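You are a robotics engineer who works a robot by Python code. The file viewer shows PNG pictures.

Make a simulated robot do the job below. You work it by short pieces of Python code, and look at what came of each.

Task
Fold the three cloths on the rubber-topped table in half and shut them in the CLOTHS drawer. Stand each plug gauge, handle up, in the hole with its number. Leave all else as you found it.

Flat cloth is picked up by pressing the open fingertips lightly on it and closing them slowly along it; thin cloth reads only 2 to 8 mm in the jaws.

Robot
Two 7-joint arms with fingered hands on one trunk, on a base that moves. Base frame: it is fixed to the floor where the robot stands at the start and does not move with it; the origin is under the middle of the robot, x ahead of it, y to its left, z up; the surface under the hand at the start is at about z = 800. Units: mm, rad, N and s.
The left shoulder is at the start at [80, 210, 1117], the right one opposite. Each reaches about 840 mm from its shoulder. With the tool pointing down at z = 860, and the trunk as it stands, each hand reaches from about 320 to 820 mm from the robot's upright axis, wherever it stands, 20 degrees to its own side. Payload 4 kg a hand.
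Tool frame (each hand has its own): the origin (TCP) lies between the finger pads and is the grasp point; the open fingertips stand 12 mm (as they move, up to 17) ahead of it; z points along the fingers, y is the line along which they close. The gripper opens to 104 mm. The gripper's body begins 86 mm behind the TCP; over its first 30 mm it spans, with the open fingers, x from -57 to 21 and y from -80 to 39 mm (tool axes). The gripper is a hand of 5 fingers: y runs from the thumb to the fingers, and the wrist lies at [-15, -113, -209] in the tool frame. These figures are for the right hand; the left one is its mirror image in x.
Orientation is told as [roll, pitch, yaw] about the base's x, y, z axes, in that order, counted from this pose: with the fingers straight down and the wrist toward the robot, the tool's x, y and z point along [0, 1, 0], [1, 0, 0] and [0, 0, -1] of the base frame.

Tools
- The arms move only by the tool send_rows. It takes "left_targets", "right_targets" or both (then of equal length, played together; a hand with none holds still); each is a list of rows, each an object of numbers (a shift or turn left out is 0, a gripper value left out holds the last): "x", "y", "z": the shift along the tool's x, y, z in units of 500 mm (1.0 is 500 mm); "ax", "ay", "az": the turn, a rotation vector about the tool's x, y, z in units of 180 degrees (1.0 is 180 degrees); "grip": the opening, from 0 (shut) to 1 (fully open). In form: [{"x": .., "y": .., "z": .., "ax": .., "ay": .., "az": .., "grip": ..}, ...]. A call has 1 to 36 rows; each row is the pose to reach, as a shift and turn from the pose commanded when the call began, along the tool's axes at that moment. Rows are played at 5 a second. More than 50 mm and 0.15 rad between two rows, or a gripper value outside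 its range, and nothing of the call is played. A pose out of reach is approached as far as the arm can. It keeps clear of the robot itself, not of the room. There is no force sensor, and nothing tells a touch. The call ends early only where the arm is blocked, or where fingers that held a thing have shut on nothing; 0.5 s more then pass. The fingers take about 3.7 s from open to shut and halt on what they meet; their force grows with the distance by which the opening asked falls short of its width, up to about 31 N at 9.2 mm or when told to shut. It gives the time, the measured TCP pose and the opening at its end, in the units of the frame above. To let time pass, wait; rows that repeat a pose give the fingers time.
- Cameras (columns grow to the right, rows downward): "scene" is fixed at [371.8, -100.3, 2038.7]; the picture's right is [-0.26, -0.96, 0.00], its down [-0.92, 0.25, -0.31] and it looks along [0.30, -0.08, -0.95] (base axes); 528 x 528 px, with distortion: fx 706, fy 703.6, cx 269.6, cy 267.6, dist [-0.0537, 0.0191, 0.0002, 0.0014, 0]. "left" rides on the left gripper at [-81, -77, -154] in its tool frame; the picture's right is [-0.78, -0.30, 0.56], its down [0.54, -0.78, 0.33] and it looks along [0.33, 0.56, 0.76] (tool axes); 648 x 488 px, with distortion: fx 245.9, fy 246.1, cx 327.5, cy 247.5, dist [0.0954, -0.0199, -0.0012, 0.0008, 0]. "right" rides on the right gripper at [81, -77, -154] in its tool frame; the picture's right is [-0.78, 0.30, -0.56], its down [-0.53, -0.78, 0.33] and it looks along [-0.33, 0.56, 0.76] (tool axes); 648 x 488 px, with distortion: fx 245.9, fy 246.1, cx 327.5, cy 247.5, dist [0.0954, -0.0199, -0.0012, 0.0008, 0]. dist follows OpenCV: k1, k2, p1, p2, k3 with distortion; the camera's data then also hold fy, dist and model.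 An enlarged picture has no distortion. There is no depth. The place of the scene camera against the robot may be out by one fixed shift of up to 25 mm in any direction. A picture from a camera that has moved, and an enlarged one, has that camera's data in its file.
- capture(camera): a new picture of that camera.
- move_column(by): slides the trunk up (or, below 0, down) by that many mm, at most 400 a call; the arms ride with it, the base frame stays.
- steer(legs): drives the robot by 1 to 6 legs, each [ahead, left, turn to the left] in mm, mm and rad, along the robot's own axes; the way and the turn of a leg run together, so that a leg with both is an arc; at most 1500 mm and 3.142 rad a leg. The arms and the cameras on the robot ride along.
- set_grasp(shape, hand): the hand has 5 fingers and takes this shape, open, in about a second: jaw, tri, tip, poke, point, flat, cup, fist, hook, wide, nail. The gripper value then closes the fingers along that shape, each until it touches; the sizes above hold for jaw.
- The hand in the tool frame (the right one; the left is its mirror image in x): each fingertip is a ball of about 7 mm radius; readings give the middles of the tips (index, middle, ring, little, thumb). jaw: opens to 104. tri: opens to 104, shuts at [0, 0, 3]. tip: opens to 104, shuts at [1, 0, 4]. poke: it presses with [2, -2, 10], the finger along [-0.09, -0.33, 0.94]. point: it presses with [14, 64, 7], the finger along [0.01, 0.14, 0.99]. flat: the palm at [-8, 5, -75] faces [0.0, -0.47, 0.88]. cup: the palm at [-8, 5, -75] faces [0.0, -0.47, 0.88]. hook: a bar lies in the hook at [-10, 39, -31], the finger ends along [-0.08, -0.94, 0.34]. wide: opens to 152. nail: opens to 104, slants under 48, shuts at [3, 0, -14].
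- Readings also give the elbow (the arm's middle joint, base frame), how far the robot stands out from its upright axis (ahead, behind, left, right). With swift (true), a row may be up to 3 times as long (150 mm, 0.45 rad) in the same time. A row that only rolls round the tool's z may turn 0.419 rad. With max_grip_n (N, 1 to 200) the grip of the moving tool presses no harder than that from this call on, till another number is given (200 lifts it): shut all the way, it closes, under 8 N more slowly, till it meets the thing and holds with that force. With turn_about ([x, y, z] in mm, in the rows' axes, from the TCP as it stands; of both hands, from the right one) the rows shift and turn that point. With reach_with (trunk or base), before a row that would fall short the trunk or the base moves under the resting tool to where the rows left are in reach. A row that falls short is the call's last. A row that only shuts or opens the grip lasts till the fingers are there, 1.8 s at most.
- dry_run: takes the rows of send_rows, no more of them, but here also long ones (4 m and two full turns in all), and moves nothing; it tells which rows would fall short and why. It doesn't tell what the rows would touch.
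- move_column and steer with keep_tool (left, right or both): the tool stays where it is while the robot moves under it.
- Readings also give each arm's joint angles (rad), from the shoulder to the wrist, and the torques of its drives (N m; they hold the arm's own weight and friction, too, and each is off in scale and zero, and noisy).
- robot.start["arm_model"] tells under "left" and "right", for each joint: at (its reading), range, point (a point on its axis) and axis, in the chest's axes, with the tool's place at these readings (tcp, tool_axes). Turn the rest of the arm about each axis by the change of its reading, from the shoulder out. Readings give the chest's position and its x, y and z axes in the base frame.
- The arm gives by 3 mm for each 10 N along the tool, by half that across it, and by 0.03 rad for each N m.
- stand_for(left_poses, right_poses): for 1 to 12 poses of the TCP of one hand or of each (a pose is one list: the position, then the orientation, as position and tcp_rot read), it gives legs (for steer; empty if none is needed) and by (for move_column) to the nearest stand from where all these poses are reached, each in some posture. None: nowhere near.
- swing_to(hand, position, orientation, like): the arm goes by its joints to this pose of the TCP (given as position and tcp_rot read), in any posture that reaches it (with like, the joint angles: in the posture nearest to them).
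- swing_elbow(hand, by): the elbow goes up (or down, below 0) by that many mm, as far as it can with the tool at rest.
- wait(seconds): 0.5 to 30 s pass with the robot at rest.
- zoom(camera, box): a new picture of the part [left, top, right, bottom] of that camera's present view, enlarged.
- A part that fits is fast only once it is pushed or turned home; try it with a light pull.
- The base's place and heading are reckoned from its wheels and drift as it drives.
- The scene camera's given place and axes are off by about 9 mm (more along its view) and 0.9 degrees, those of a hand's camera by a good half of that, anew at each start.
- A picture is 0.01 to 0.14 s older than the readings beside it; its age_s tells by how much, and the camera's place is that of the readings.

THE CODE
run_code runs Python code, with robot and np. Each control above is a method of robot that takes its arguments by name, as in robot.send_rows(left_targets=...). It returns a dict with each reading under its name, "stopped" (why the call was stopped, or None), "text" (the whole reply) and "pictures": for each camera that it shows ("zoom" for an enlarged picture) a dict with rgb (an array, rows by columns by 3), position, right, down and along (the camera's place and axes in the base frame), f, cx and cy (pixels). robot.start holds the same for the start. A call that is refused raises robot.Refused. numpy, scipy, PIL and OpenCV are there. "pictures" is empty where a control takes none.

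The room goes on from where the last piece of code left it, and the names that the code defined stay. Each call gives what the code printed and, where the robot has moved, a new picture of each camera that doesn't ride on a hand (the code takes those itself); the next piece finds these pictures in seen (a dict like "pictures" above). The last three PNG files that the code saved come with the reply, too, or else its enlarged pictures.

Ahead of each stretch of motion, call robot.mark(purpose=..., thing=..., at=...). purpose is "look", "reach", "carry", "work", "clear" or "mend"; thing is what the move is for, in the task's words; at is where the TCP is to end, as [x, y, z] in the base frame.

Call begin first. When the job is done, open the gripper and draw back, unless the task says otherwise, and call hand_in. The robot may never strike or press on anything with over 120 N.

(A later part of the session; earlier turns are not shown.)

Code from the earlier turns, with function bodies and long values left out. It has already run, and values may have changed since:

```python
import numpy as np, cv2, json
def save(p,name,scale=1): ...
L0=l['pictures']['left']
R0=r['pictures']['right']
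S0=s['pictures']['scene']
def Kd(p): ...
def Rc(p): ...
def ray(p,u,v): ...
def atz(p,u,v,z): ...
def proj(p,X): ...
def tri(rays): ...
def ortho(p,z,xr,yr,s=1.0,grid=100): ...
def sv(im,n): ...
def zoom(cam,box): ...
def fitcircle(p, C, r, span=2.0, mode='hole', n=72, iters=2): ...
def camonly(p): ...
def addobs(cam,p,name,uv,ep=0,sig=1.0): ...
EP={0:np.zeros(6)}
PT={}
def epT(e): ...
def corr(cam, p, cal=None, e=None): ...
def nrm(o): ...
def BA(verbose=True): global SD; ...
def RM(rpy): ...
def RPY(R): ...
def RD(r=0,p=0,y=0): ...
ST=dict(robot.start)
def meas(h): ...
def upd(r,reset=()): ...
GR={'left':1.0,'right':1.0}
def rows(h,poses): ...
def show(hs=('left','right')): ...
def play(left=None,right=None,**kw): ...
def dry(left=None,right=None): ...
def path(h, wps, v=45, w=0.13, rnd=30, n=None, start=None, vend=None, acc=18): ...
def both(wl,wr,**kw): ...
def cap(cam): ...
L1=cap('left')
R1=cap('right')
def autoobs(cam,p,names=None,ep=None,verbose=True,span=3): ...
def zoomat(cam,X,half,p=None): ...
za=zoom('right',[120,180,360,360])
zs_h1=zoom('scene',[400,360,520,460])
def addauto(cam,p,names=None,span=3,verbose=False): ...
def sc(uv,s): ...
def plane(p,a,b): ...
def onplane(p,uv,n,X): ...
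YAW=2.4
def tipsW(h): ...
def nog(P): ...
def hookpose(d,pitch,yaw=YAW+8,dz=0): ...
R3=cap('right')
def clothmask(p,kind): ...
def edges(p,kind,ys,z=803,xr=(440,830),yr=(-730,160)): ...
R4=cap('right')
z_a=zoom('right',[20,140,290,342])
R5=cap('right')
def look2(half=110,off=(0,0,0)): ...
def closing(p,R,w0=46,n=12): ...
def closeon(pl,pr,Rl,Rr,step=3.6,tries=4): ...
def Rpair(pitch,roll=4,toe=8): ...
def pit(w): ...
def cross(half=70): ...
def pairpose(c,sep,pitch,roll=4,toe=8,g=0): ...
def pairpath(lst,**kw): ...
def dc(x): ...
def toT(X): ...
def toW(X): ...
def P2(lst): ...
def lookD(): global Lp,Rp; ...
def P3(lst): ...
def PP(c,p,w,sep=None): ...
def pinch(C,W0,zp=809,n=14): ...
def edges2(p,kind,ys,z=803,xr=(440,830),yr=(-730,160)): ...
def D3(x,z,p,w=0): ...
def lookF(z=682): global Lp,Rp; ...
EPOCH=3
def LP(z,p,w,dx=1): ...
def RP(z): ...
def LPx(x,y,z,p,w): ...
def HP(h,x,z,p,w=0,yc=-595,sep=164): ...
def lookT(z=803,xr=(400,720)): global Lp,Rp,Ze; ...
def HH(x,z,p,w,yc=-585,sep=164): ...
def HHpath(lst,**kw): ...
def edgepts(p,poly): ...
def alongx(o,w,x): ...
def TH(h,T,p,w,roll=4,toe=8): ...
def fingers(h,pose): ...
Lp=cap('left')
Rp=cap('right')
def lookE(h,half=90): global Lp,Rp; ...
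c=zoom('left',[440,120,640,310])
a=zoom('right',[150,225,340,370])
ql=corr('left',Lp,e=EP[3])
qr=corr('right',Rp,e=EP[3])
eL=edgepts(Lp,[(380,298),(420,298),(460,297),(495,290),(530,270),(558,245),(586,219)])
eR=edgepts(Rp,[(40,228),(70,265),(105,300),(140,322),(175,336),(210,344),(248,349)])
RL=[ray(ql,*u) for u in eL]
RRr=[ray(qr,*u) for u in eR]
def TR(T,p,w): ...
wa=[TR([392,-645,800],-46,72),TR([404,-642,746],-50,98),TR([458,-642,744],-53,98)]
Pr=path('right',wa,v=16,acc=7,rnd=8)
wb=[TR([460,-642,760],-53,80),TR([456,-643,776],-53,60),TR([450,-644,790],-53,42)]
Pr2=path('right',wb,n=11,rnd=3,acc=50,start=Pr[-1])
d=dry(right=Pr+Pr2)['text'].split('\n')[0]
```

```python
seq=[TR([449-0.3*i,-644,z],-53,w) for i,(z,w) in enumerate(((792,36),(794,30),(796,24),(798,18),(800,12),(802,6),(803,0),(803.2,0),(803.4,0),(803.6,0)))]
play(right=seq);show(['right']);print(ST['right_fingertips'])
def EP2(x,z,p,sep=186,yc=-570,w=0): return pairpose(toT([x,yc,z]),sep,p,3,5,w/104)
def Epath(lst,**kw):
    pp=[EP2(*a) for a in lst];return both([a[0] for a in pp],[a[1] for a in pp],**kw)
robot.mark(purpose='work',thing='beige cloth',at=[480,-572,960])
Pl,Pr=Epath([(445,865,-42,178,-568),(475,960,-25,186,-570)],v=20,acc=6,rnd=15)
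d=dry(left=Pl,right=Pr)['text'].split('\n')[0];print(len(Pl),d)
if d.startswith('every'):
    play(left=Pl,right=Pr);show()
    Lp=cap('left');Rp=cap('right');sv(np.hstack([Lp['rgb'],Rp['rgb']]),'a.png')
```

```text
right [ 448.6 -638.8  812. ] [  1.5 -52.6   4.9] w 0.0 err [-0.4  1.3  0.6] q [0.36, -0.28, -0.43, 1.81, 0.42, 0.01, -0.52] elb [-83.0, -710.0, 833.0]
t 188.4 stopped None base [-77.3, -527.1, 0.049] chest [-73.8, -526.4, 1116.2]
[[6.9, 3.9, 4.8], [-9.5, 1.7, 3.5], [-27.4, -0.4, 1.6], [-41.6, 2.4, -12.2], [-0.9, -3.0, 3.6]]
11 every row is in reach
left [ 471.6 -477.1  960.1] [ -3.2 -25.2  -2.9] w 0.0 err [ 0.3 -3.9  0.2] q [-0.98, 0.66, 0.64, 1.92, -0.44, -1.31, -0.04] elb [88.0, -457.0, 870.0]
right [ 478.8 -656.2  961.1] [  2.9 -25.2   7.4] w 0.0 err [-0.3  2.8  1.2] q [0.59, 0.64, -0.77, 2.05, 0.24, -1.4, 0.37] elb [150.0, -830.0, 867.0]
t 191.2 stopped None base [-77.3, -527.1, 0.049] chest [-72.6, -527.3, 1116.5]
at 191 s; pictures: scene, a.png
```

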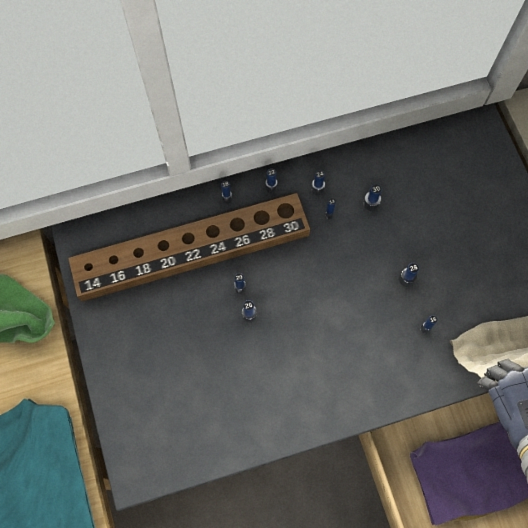

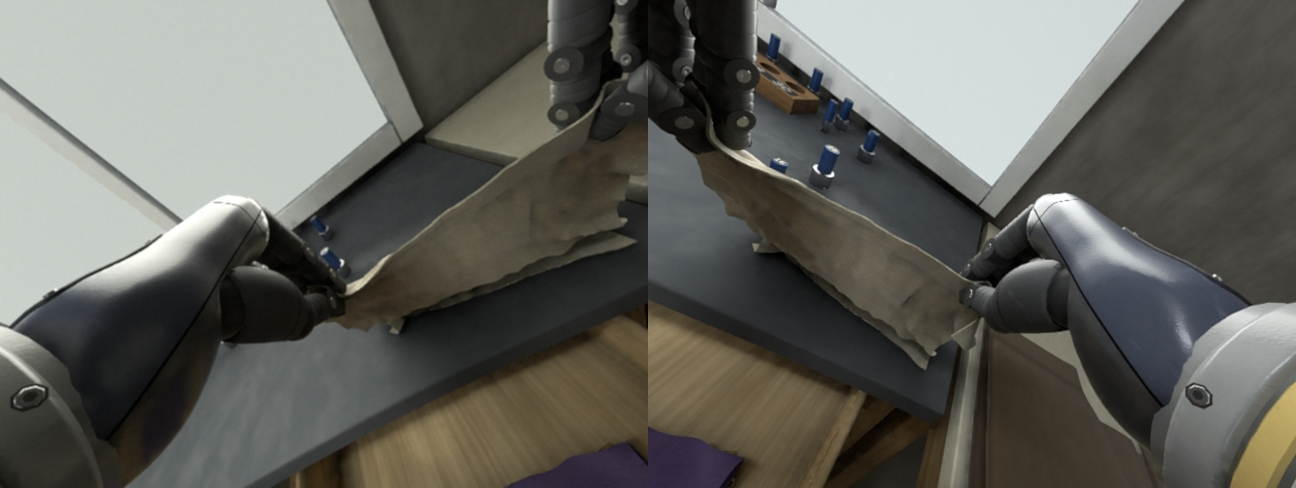

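```python
Pl,Pr=Epath([(485,995,-20,176,-568)],v=20,acc=8)
play(left=Pl,right=Pr);show()
robot.mark(purpose='carry',thing='beige cloth',at=[485,-568,1125])
r=upd(robot.move_column(by=130),('left','right'));show()
Lp=cap('left');Rp=cap('right');sv(np.hstack([Lp['rgb'],Rp['rgb']]),'a.png')
def E3(x,z,p,w=0): return (x,z,p,176,dc(x),w)
full=[(420,1115,-18,176,-520),E3(330,1070,-12),E3(285,1000,-10),E3(285,975,-10),E3(445,830,-10),E3(300,708,-10)]
pp=[EP2(*a) for a in full];print(dry(left=[a[0] for a in pp],right=[a[1] for a in pp])['text'])
```

```text
left [ 481.5 -476.4  993.7] [ -2.7 -20.4  -2.8] w 0.0 err [ 0.  -0.3 -1.2] q [-0.9, 0.86, 0.59, 1.83, -0.51, -1.47, -0.11] elb [128.0, -484.0, 908.0]
right [ 489.  -650.1  995.1] [  2.9 -19.9   7.8] w 0.0 err [0.2 1.9 0.2] q [0.5, 0.87, -0.69, 1.95, 0.37, -1.58, 0.44] elb [206.0, -839.0, 911.0]
t 193.1 stopped None base [-77.3, -527.1, 0.049] chest [-72.3, -527.3, 1116.6]
left [ 481.7 -477.1 1122.2] [ -2.7 -20.4  -2.8] w 0.0 err [0. 0. 0.] q [-0.92, 0.86, 0.6, 1.83, -0.52, -1.47, -0.12] elb [126.0, -486.0, 1038.0]
right [ 489.6 -650.7 1124.7] [  2.9 -19.9   7.8] w 0.0 err [0. 0. 0.] q [0.5, 0.87, -0.7, 1.95, 0.38, -1.58, 0.44] elb [206.0, -840.0, 1041.0]
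t 195.3 stopped None base [-77.3, -527.1, 0.049] chest [-71.8, -527.5, 1245.7]
every row is in reach
left fingertips at the last pose, as now bent (base frame): [[298.0, -399.0, 706.0], [296.0, -382.0, 704.0], [295.0, -365.0, 708.0], [296.0, -349.0, 720.0], [288.0, -392.0, 705.0]]
right fingertips at the last pose, as now bent (base frame): [[308.0, -559.0, 705.0], [307.0, -576.0, 705.0], [307.0, -594.0, 706.0], [309.0, -609.0, 719.0], [303.0, -566.0, 706.0]]
at 196 s; pictures: scene, a.png
```

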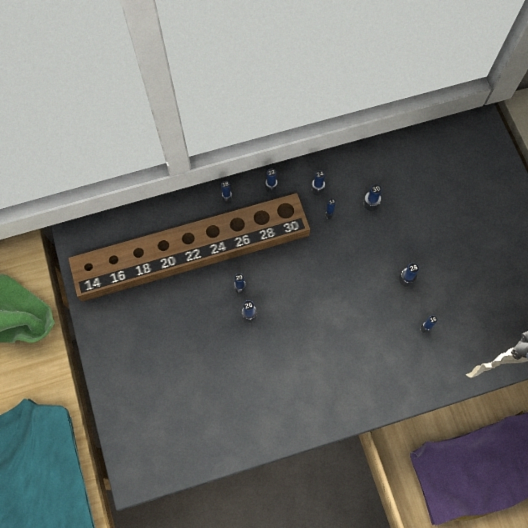

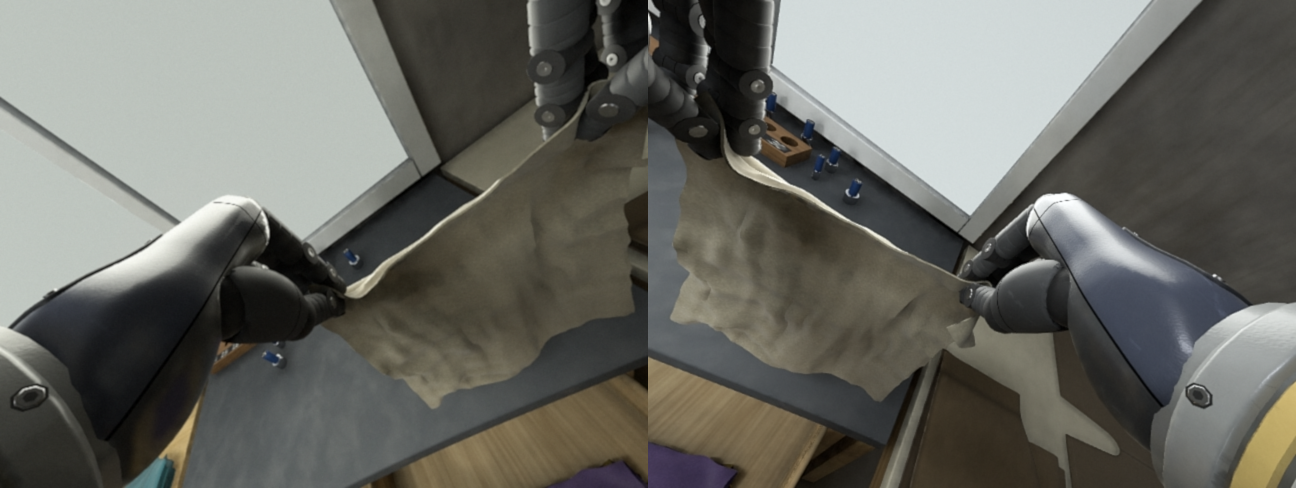

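```python
ql=corr('left',Lp,e=EP[3]);qr=corr('right',Rp,e=EP[3])
cl=tri([ray(ql,433,408),ray(qr,672-648,320),ray(corr('scene',seen['scene']),466,376)]);cr=tri([ray(ql,635,312),ray(qr,880-648,402)]);print(cl,cr,toW(meas('left')[0]),toW(meas('right')[0]))
```

```text
(array([ 491.7, -448.7,  854. ]), [3.2, 8.1, 11.1]) (array([ 507. , -691.7,  842.7]), [0.4, 0.4]) [ 481.9 -481.  1122.3] [ 489.1 -654.7 1124.8]
at 196 s; pictures: none, as the robot has not moved
```

```python
robot.mark(purpose='carry',thing='beige cloth',at=[276,-483,975])
Pl,Pr=Epath([(410,1118,-17,176,-515),E3(320,1070,-12),E3(276,1015,-10),E3(274,985,-10)],v=30,acc=5,rnd=30)
d=dry(left=Pl,right=Pr)['text'].split('\n')[0];print(len(Pl),d)
if d.startswith('every'):
    play(left=Pl,right=Pr);show()
    robot.mark(purpose='work',thing='beige cloth',at=[305,-482,708])
    Pl,Pr=Epath([E3(278,968,-10),E3(310,945,-10),E3(385,880,-10)],v=16,acc=6,rnd=8)
    play(left=Pl,right=Pr);show()
    Lp=cap('left');Rp=cap('right');sv(np.hstack([Lp['rgb'],Rp['rgb']]),'a.png')
    sv(np.hstack([ortho(corr('left',Lp,e=EP[EPOCH]),686,(220,480),(-670,-300),1.7,50),ortho(corr('right',Rp,e=EP[EPOCH]),686,(220,480),(-670,-300),1.7,50)]),'c.png')
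```

```text
16 every row is in reach
left [ 268.5 -391.5  987. ] [-3.4 -9.8 -2.3] w 0.0 err [-1.7  0.3  2.1] q [-1.29, -0.27, 0.81, 2.49, -0.12, -1.54, 0.46] elb [-48.0, -229.0, 961.0]
right [ 277.2 -565.6  985.2] [  2.6 -10.2   7.1] w 0.0 err [-0.3  2.   0.3] q [0.9, 0.26, -1.78, 2.38, -0.33, -1.72, 0.74] elb [53.0, -806.0, 958.0]
t 199.6 stopped None base [-77.3, -527.1, 0.049] chest [-73.9, -526.1, 1246.7]
left [ 379.7 -386.7  881.5] [-3.4 -9.7 -2.3] w 0.0 err [-1.4  0.   1.6] q [-1.22, -0.09, 0.95, 1.96, -0.04, -1.1, 0.23] elb [-35.0, -284.0, 949.0]
right [ 388.5 -561.5  880.6] [  2.6 -10.1   7.1] w 0.0 err [-0.   1.   0.7] q [0.92, 0.37, -1.66, 1.9, -0.16, -1.21, 0.81] elb [70.0, -831.0, 968.0]
t 202.4 stopped None base [-77.3, -527.1, 0.049] chest [-73.0, -526.4, 1246.7]
at 203 s; pictures: scene, a.png, c.png
```

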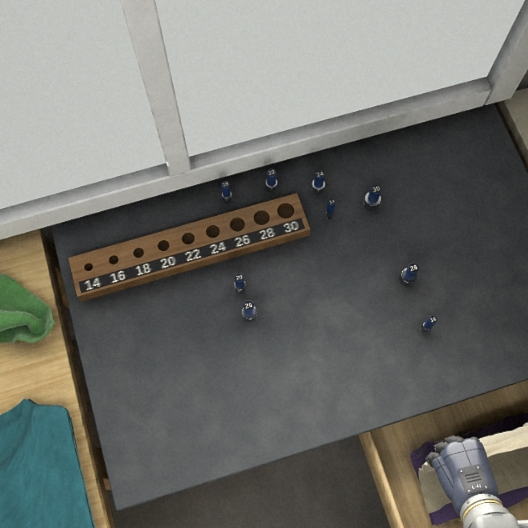

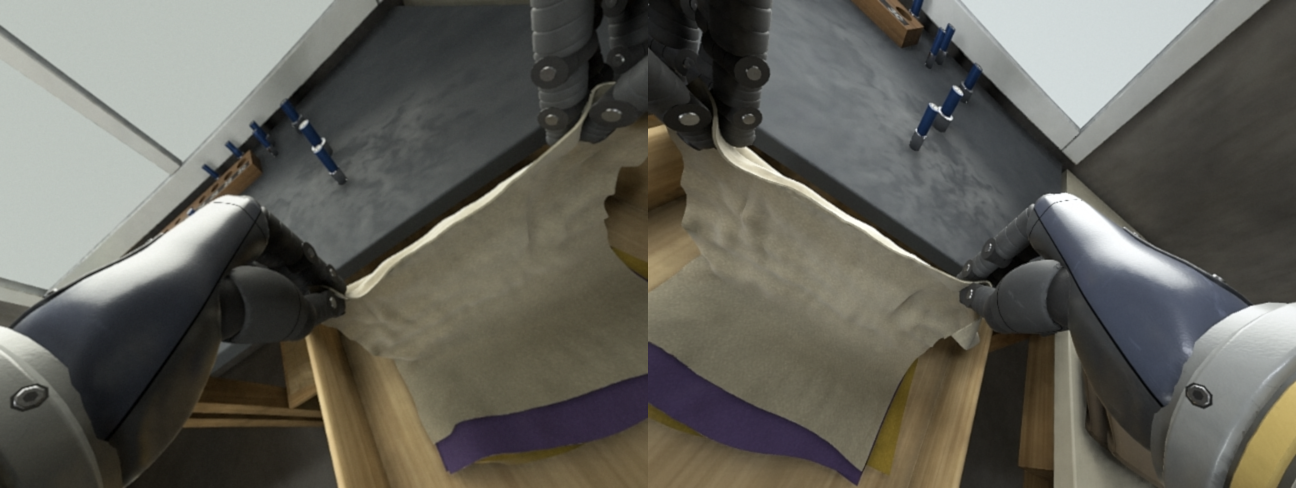

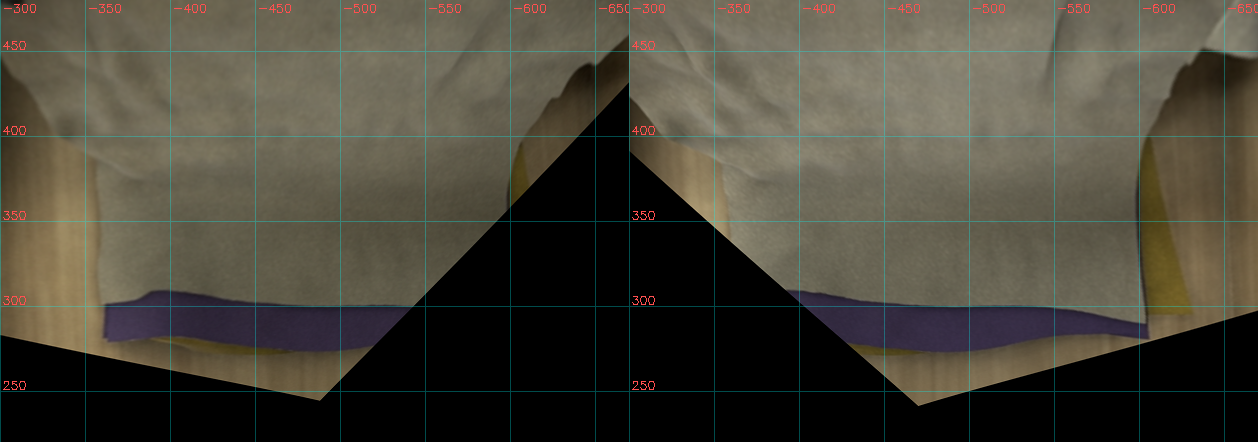

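```python
def E4(x,z,p,w=0,dy=4): return (x,z,p,176,dc(x)+dy,w)
Pl,Pr=Epath([E4(452,822,-10,0,0),E4(415,795,-10),E4(350,735,-11),E4(332,720,-12)],v=16,acc=6,rnd=6)
play(left=Pl,right=Pr);show()
Lp=cap('left');Rp=cap('right');sv(np.hstack([Lp['rgb'],Rp['rgb']]),'a.png')
sv(np.hstack([ortho(corr('left',Lp,e=EP[EPOCH]),690,(220,480),(-670,-300),1.7,50),ortho(corr('right',Rp,e=EP[EPOCH]),690,(220,480),(-670,-300),1.7,50)]),'c.png')
Zs=zoom('scene',[378,378,528,528]);save(Zs,'b.png',1.3)
```

```text
left [ 325.6 -385.7  721. ] [ -3.3 -11.7  -2.3] w 0.0 err [-2.5 -0.6  1.1] q [-1.08, -0.39, 0.49, 1.6, -0.44, -0.54, 0.91] elb [-80.0, -207.0, 976.0]
right [ 335.4 -560.3  720.7] [  2.9 -12.1   7. ] w 0.0 err [-0.1  0.7  0.8] q [1.34, 0.38, -2.36, 1.52, -0.6, -0.82, 1.38] elb [35.0, -856.0, 974.0]
t 206.8 stopped None base [-77.3, -527.1, 0.049] chest [-73.6, -526.4, 1247.0]
at 207 s; pictures: scene, a.png, c.png, b.png
```

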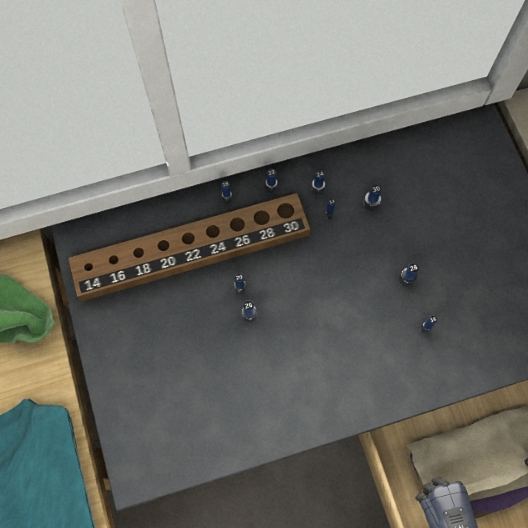

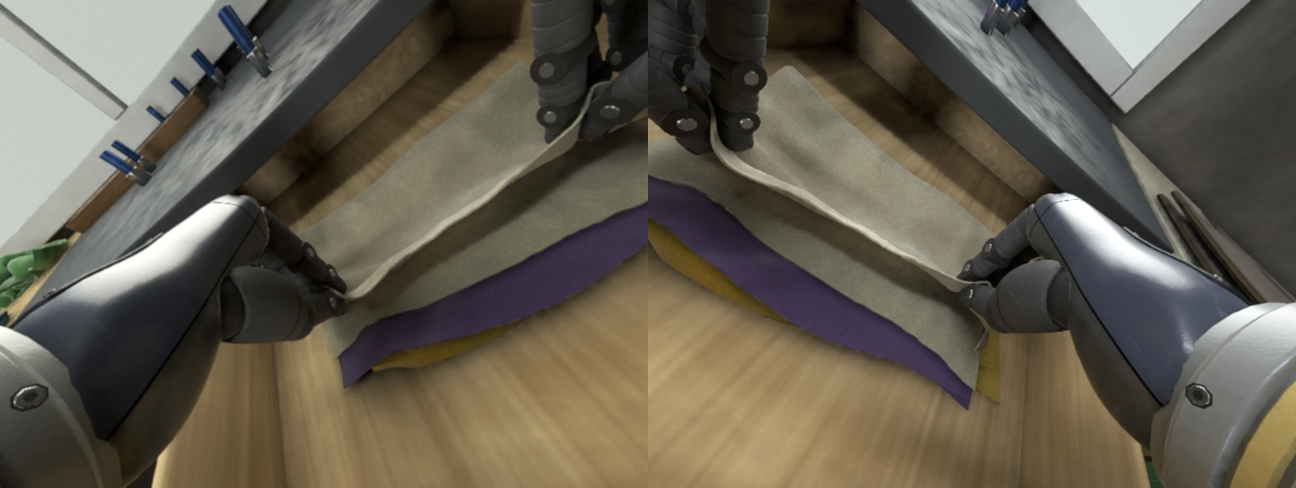

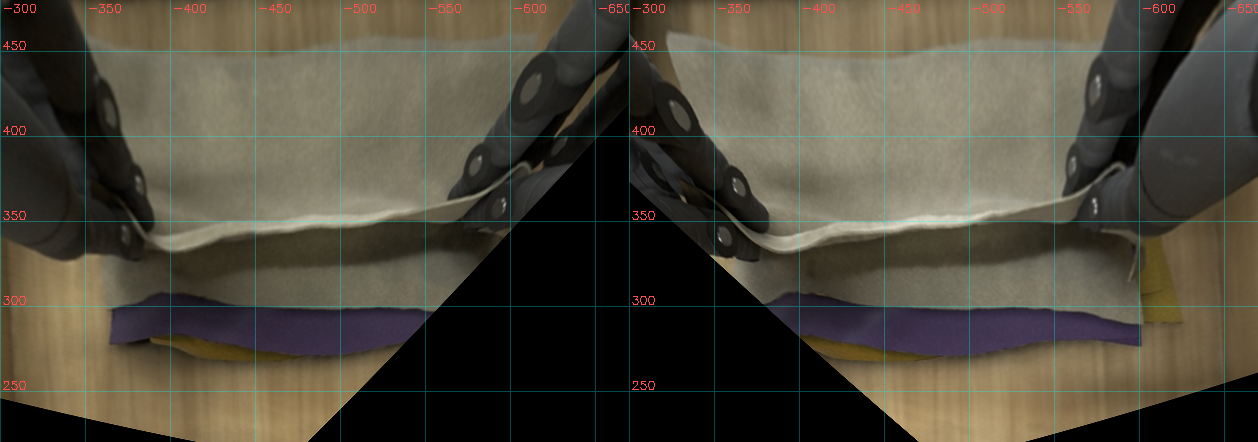

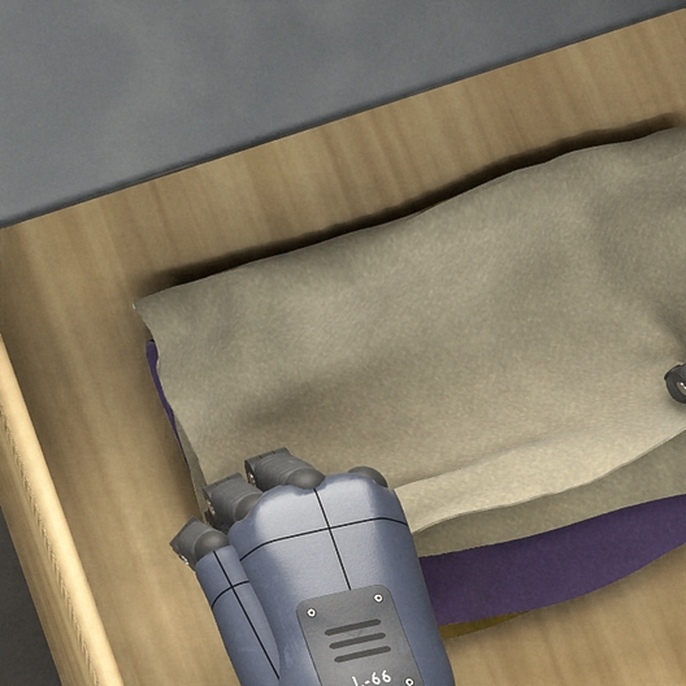

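```python
def EE(xl,xr,zl,zr,p,w,dy=5): return EP2(xl,zl,p,176,dc(xl)+dy,w)[0],EP2(xr,zr,p,176,dc(xr)+dy,w)[1]
seq=[EE(328,326,716,718,-12,0),EE(322,317,712,715,-12,0),EE(319,312,709,713,-12,0),EE(318,311,709,713,-12,0)]
play(left=[a[0] for a in seq],right=[a[1] for a in seq])
robot.mark(purpose='clear',thing='beige cloth',at=[320,-480,900])
seq=[EE(318,311,709,713,-12,8),EE(317.5,310.5,709,713,-11,14),EE(317,310,709,713,-10,20),EE(316,309,709,713,-9,26),EE(313,306,710,714,-7,32),EE(309,303,714,718,-5,38),EE(305,300,724,728,-3,42),EE(303,299,740,744,-2,44)]
play(left=[a[0] for a in seq],right=[a[1] for a in seq]);show()
Lp=cap('left');Rp=cap('right');sv(np.hstack([Lp['rgb'],Rp['rgb']]),'a.png')
```

```text
left [ 297.1 -386.6  742.1] [-3.1 -1.8 -2.7] w 42.8 err [-2.  -1.2  2.2] q [-1.19, -0.43, 0.58, 1.75, -0.16, -0.8, 0.72] elb [-72.0, -191.0, 980.0]
right [ 302.2 -560.5  744.8] [ 2.6 -2.1  7. ] w 41.7 err [-0.3  1.   0.9] q [1.26, 0.43, -2.3, 1.7, -0.3, -1.03, 1.2] elb [48.0, -866.0, 980.0]
t 211.3 stopped None base [-77.3, -527.1, 0.049] chest [-73.5, -526.3, 1246.6]
at 211 s; pictures: scene, a.png
```

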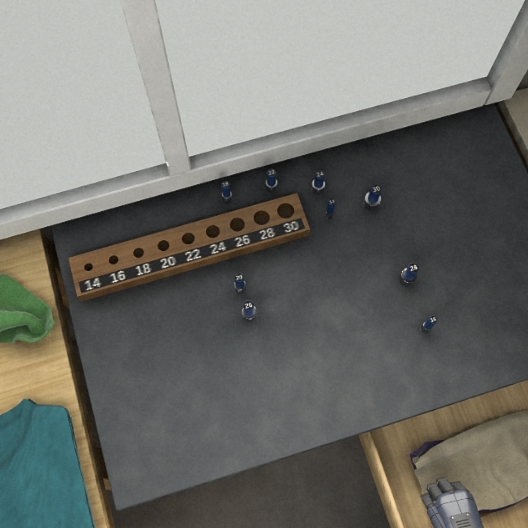

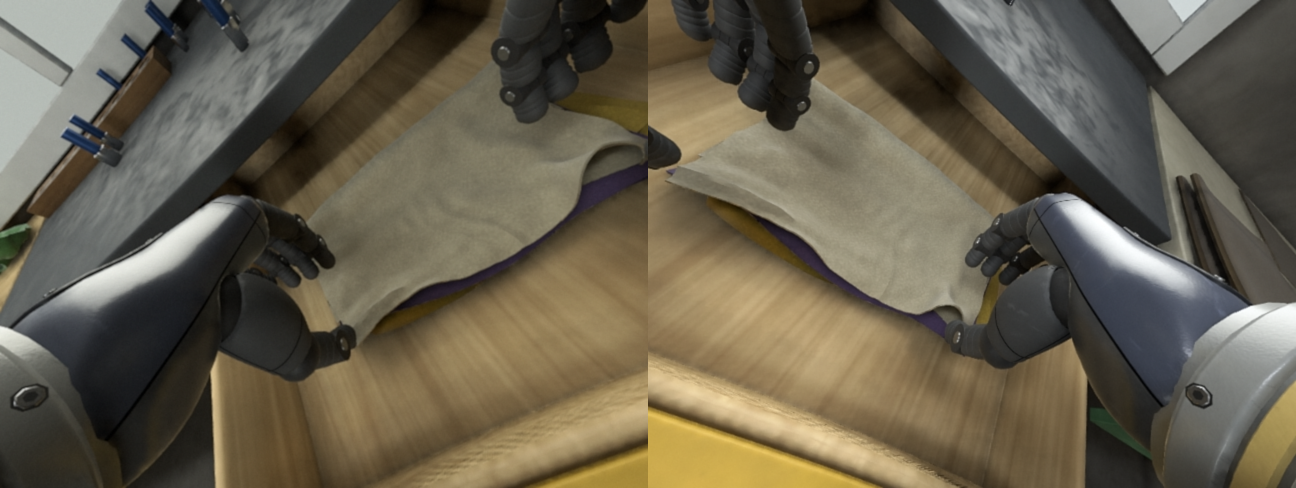

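```python
Pl,Pr=Epath([E4(305,845,-2,44)],v=30,acc=10)
play(left=Pl,right=Pr);show()
lookF(692);Zs=zoom('scene',[378,378,528,528]);save(Zs,'a.png',1.3)
for yy,yaw in ((-400,0),(-340,0),(-380,-25)):
    ws=[([230,yy,830],RD(0,-3,YAW+yaw),None),([150,yy,810],RD(0,-8,YAW+yaw),None),([150,yy,742],RD(0,-10,YAW+yaw),None),([300,yy+6,740],RD(0,-30,YAW+yaw/2),None),([455,yy+12,738],RD(0,-45,YAW),None)]
    print(yy,yaw,dry(left=ws,right=[([380,-660,950],RD(0,0,YAW),None)]*5)['text'].split('\n')[0])
```

```text
left [ 299.6 -386.9  847.1] [-3.1 -1.8 -2.7] w 42.8 err [-1.5 -0.6  2.2] q [-1.23, -0.39, 0.73, 2.07, -0.03, -1.15, 0.56] elb [-66.0, -199.0, 975.0]
right [ 308.3 -560.7  845.2] [ 2.6 -2.   7. ] w 42.0 err [-0.2  1.5  0.3] q [1.2, 0.4, -2.09, 1.98, -0.17, -1.31, 0.95] elb [49.0, -854.0, 974.0]
t 213.0 stopped None base [-77.3, -527.1, 0.049] chest [-73.5, -526.2, 1246.8]
-400 0 every row is in reach
-340 0 every row is in reach
-380 -25 every row is in reach
at 213 s; pictures: scene, b.png, c.png, a.png
```

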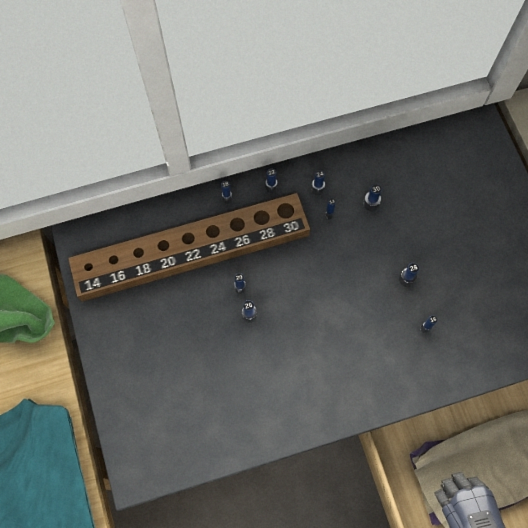

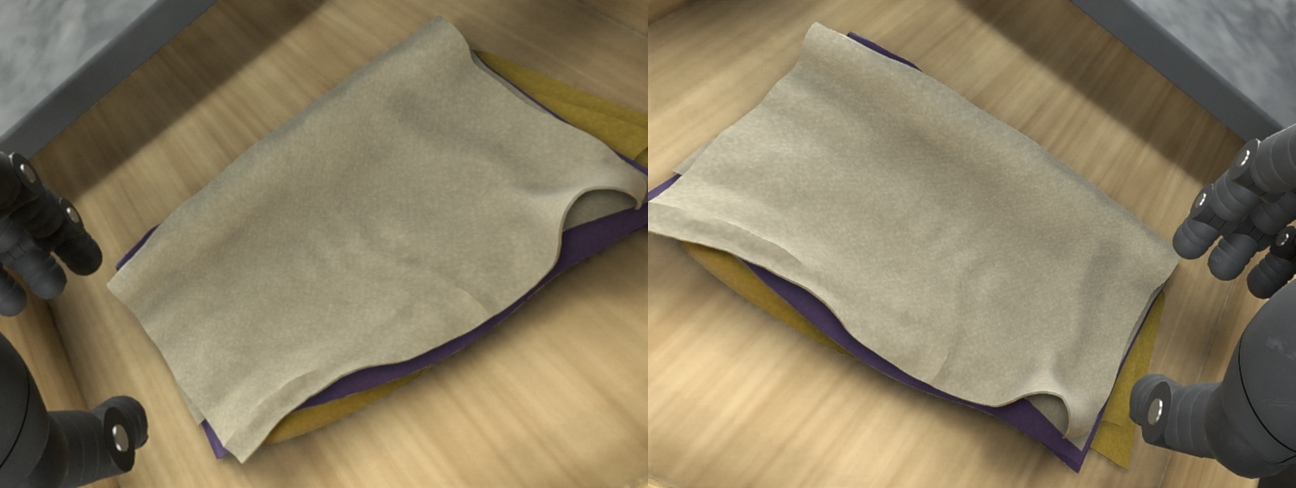

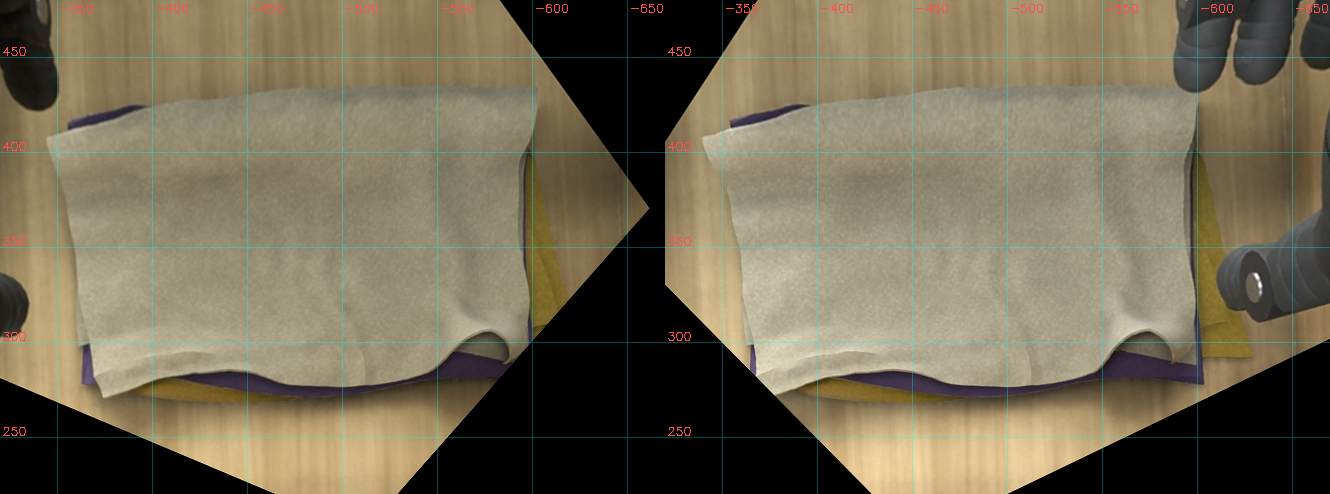

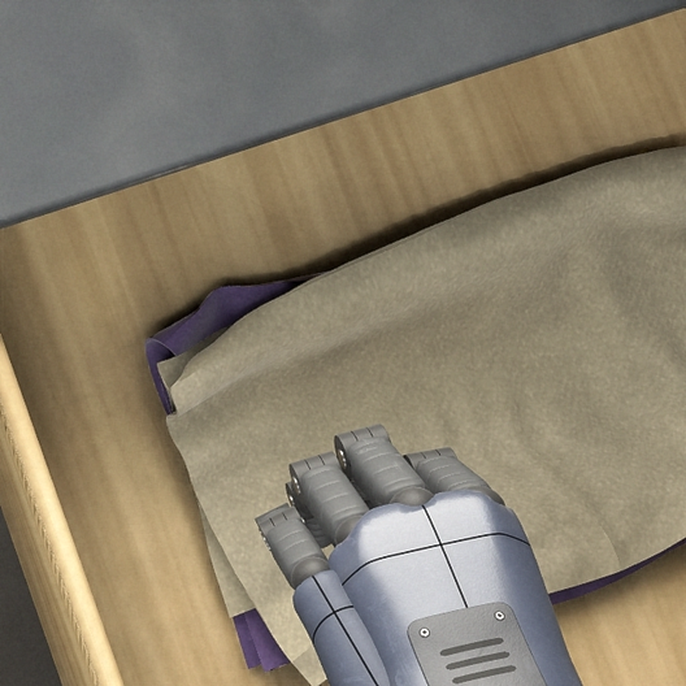

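```python
print(PT['lab1'],PT['dBL'])
def PW(X,p,w,yaw=0,roll=0): return (toT(X),RD(roll,p,YAW+yaw),None if w is None else w/104)
robot.mark(purpose='reach',thing='CLOTHS drawer',at=[138,-420,742])
Pl=path('left',[PW([150,-415,830],-8,10),PW([136,-420,800],-10,5),PW([136,-420,742],-10,5)],v=35,acc=10,rnd=20)
Pr=path('right',[PW([380,-640,950],-2,44)],n=len(Pl))
d=dry(left=Pl,right=Pr)['text'].split('\n')[0];print(len(Pl),d)
if d.startswith('every'):
    play(left=Pl,right=Pr);show()
    robot.mark(purpose='work',thing='CLOTHS drawer',at=[454,-407,738])
    Pl=path('left',[PW([165,-419,741],-14,5),PW([300,-413,739],-32,5),PW([425,-408,737],-45,5)],v=22,acc=5,rnd=20)
    print(dry(left=Pl)['text'].split('\n')[0])
    play(left=Pl);show(['left']);print(ST['left_fingertips'])
    save(zoom('scene',[400,360,520,460]),'a.png',1.5);save(cap('left'),'b.png',1.3)
```

```text
[ 470.6 -394.1  759.7] [ 466.7 -259.6  663.9]
10 every row is in reach
left [ 133.6 -419.1  744.5] [ 0.  -9.7  2.7] w 7.0 err [-2.  -1.8  2.6] q [-1.12, -0.66, -0.22, 1.85, -1.03, -1.16, 1.7] elb [-97.0, -136.0, 1021.0]
right [ 379.7 -636.1  951.1] [ 0.1 -2.1  2.3] w 42.0 err [-0.7  0.3  1.2] q [0.84, 0.54, -1.34, 2.08, 0.14, -1.61, 0.68] elb [107.0, -853.9, 987.0]
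t 216.2 stopped None base [-77.3, -527.1, 0.049] chest [-73.7, -526.3, 1246.5]
every row is in reach
left [ 419.2 -405.1  735.5] [  0.1 -44.6   2.7] w 7.0 err [-5.4 -0.9 -1.4] q [-1.28, -0.13, 0.65, 1.1, -2.02, -0.69, 2.32] elb [-35.0, -266.0, 952.0]
t 219.9 stopped None base [-77.3, -527.1, 0.049] chest [-74.2, -526.6, 1246.9]
[[-6.0, 10.0, 4.0], [11.1, 10.0, 4.1], [27.8, 9.3, 0.3], [42.8, 13.3, -11.4], [0.3, -10.6, 2.5]]
at 220 s; pictures: scene, a.png, b.png
```

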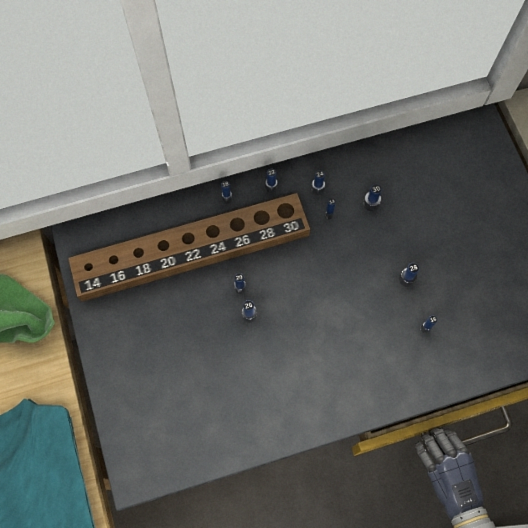

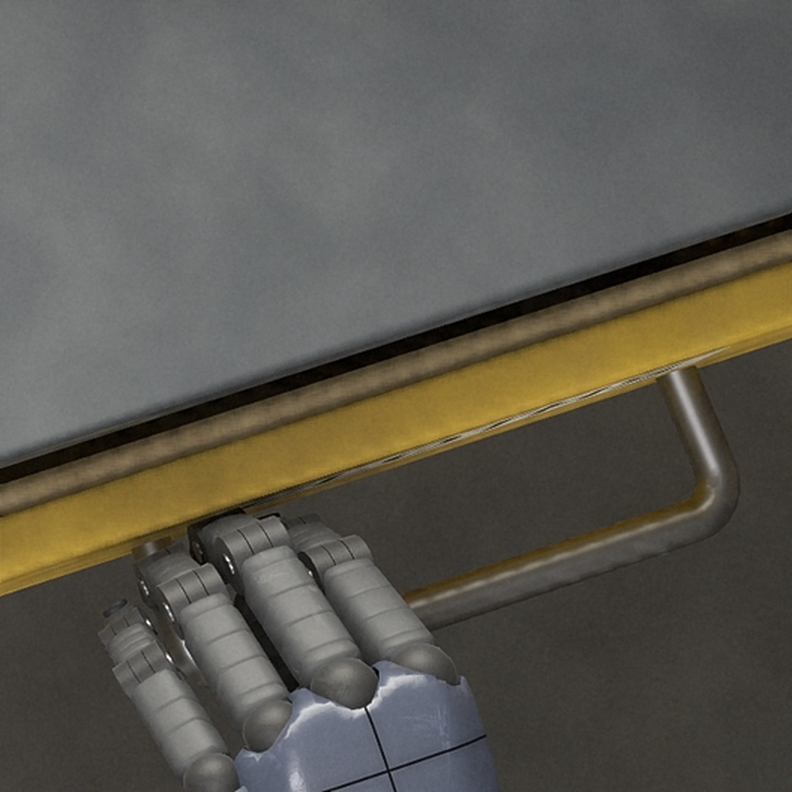

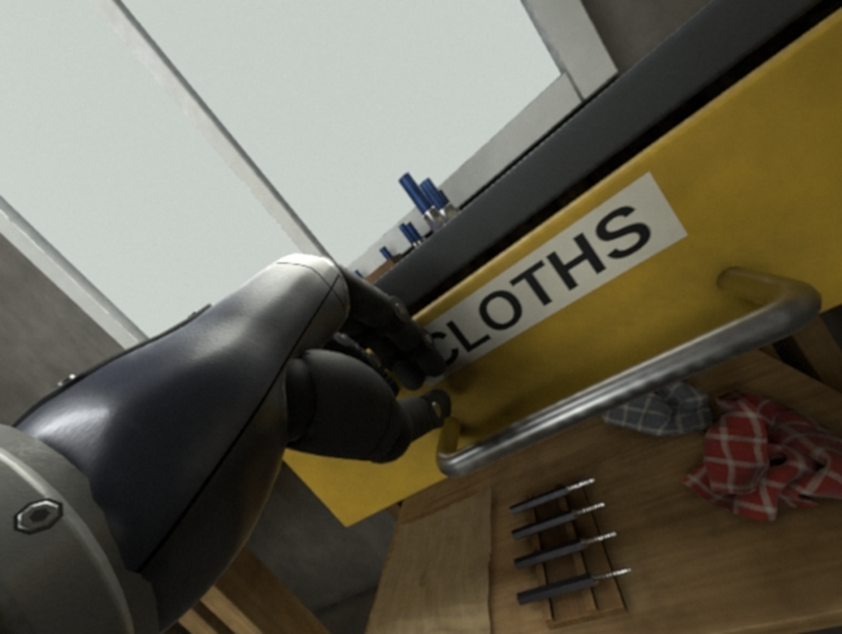

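```python
Pl=path('left',[PW([461.5,-406.5,737],-47,5)],v=9,acc=5,vend=3)
play(left=Pl);show(['left'])
zz=zoom('scene',[400,360,520,460]);sv(np.hstack([zs_h1['rgb'],zz['rgb']]),'a.png')
def shift(a,b,box):
    x0,y0,x1,y1=box;t=cv2.cvtColor(a['rgb'],cv2.COLOR_RGB2GRAY)[y0:y1,x0:x1];r=cv2.matchTemplate(cv2.cvtColor(b['rgb'],cv2.COLOR_RGB2GRAY),t,cv2.TM_CCOEFF_NORMED)
    _,m,_,loc=cv2.minMaxLoc(r);return loc[0]-x0,loc[1]-y0,round(m,2)
print(shift(zs_h1,zz,(390,215,480,305)))
```

```text
left [ 452.8 -403.4  736.5] [  0.1 -47.2   2.8] w 5.9 err [-8.3 -0.8 -0.4] q [-1.21, 0.02, 0.83, 0.96, -2.43, -0.62, 2.55] elb [-22.0, -312.0, 947.0]
t 221.4 stopped None base [-77.5, -527.1, 0.049] chest [-76.2, -527.0, 1246.9]
(0, 0, 0.95)
at 221 s; pictures: scene, a.png
```

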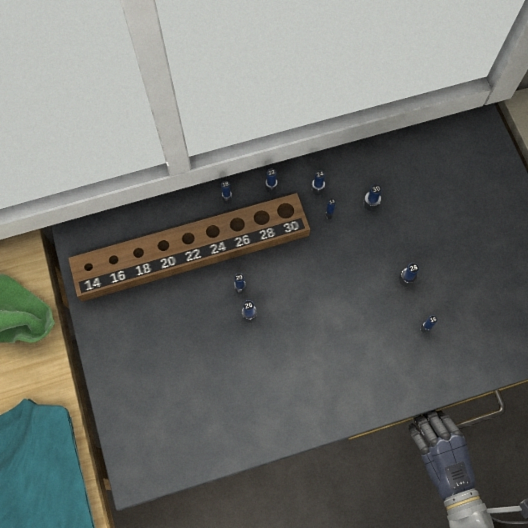

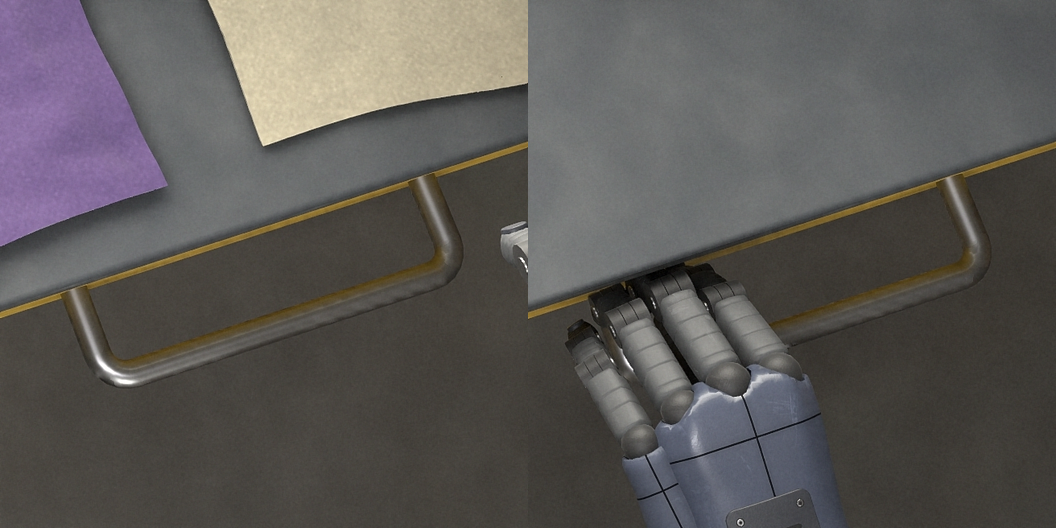

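```python
qL1=corr('left',L1,e=EP[1]);qR1=corr('right',R1,e=EP[1]);qR4=corr('right',R4,e=EP[1]);qza=corr('right',z_a,e=EP[1]);qR3=corr('right',R3,e=EP[1]);qzb=corr('right',za,e=EP[1])
print('shelf front-left',tri([ray(qL1,*sc((595,477),1.5)),ray(qza,*sc((121,131),1.5))]))
print('shelf front-right',tri([ray(qzb,*sc((846,760),2)),ray(qR3,*sc((458,608),1.5))]))
print('legs',atz(qza,*sc((122,374),1.5),0),atz(qza,*sc((187,340),1.5),0),atz(qza,*sc((38,324),1.5),0),atz(qzb,*sc((688,806),2),0),atz(qzb,*sc((730,828),2),0))
print('left table corner',atz(qL1,*sc((467,716),1.5),815),'right table corner',atz(qR1,*sc((556,665),1.5),810))
# window frame: corners seen by scene and hand cameras
qS=corr('scene',S0);qR0=corr('right',R0);qL0=corr('left',L0);qR5=corr('right',R5,e=EP[1])
print('rail top front at mullion (right side)',tri([ray(qS,*sc((382,340),2)),ray(qR5,*sc((697,153),1.5))]))
print('mullion at glass',tri([ray(qS,*sc((333,327),2)),ray(qR5,*sc((667,125),1.5))]))
zf=zoom('scene',[150,135,290,215]);save(zf,'a.png',1.6)
sv(cv2.resize(R5['rgb'][40:260,380:600],None,fx=4,fy=4,interpolation=cv2.INTER_CUBIC),'b.png')
```

```text
shelf front-left (array([509.3, 107.8, 332.7]), [1.0, 1.0])
shelf front-right (array([ 544.9, -684.4,  324.4]), [0.7, 0.7])
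legs [513. 115.   0.] [572.2 116.3   0. ] [508.3 189.5   0. ] [ 545.6 -687.6    0. ] [ 546.  -728.5    0. ]
left table corner [274.4 138.6 815. ] right table corner [ 307.9 -734.8  810. ]
rail top front at mullion (right side) (array([969.8, -95.7, 893.7]), [0.0, 0.0])
mullion at glass (array([997.6, -58.4, 885.7]), [2.2, 2.2])
at 221 s; pictures: a.png, b.png
```

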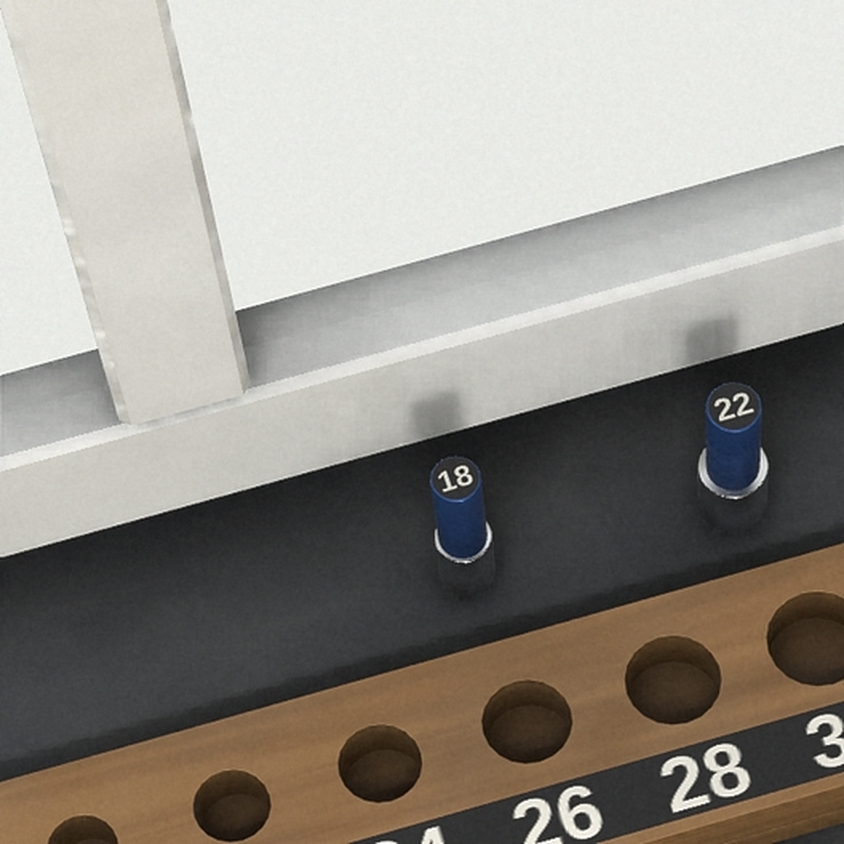

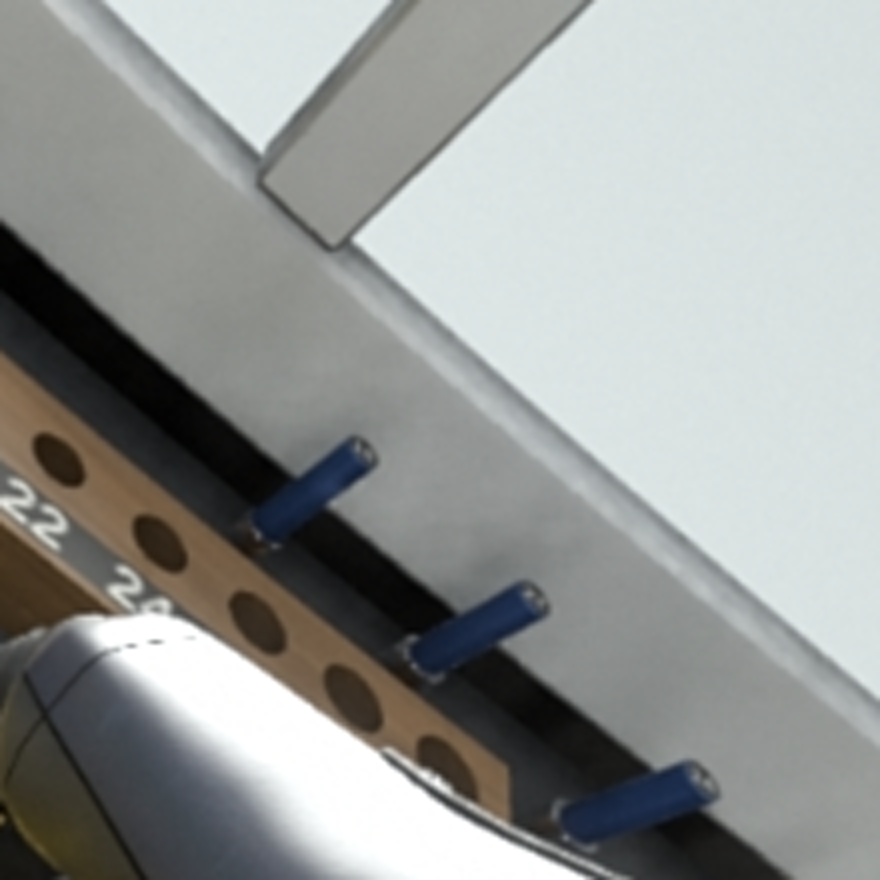

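```python
robot.mark(purpose='clear',thing='CLOTHS drawer',at=[400,-340,975])
Pl=path('left',[PW([415,-407,742],-45,20),PW([385,-390,860],-25,40),PW([400,-340,975],0,60)],v=42,acc=12,rnd=25)
Pr=path('right',[PW([350,-740,985],0,60)],n=len(Pl))
d=dry(left=Pl,right=Pr)['text'].split('\n')[0];print(len(Pl),d)
if d.startswith('every'):
    play(left=Pl,right=Pr);show()
    robot.mark(purpose='reach',thing='plug gauge 14',at=[860,-326,857])
    upd(robot.set_grasp(shape='tri',hand='left'));upd(robot.set_grasp(shape='tri',hand='right'));GR['left']=GR['right']=1.0
    r=upd(robot.steer(legs=[[330,298,0]]),('left','right'));show();print(ST['left_fingertips'],ST['right_fingertips'])
    EPOCH=4;EP[4]=EP[3].copy()
    Lp=cap('left');Rp=cap('right');sv(np.hstack([Lp['rgb'],Rp['rgb']]),'a.png')
```

```text
11 every row is in reach
left [ 398.4 -337.6  976.2] [-0.3  0.3  2.7] w 58.8 err [-0.9 -1.3  1.3] q [-0.86, 0.56, 0.95, 1.98, -0.35, -1.64, -0.31] elb [86.0, -433.0, 986.0]
right [ 349.9 -736.5  986.4] [-0.1  0.1  2.3] w 59.9 err [-0.9  0.   1.5] q [1.22, 0.57, -1.26, 2.23, 0.43, -1.7, 0.4] elb [59.0, -885.0, 991.0]
t 224.7 stopped None base [-77.3, -527.0, 0.049] chest [-72.8, -527.3, 1246.3]
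left [707.9 -22.5 975.5] [-0.3  0.4  2.9] w 98.6 err [0. 0. 0.] q [-0.86, 0.56, 0.95, 1.98, -0.35, -1.64, -0.31] elb [395.0, -120.0, 986.0]
right [ 660.2 -421.3  985.8] [-0.1  0.1  2.5] w 101.9 err [0. 0. 0.] q [1.22, 0.57, -1.26, 2.23, 0.43, -1.7, 0.4] elb [369.0, -571.0, 991.0]
t 229.7 stopped None base [235.3, -215.5, 0.052] chest [237.2, -213.8, 1246.3]
[[-10.1, 57.7, 2.7], [9.5, 58.0, 4.1], [25.1, -7.3, -54.9], [36.4, -8.0, -62.8], [0.0, -59.5, 2.4]] [[7.9, 59.2, 3.0], [-8.4, 59.2, 3.7], [-25.0, -6.9, -55.2], [-35.9, -8.1, -61.8], [-0.4, -58.6, 2.0]]
at 230 s; pictures: scene, a.png
```

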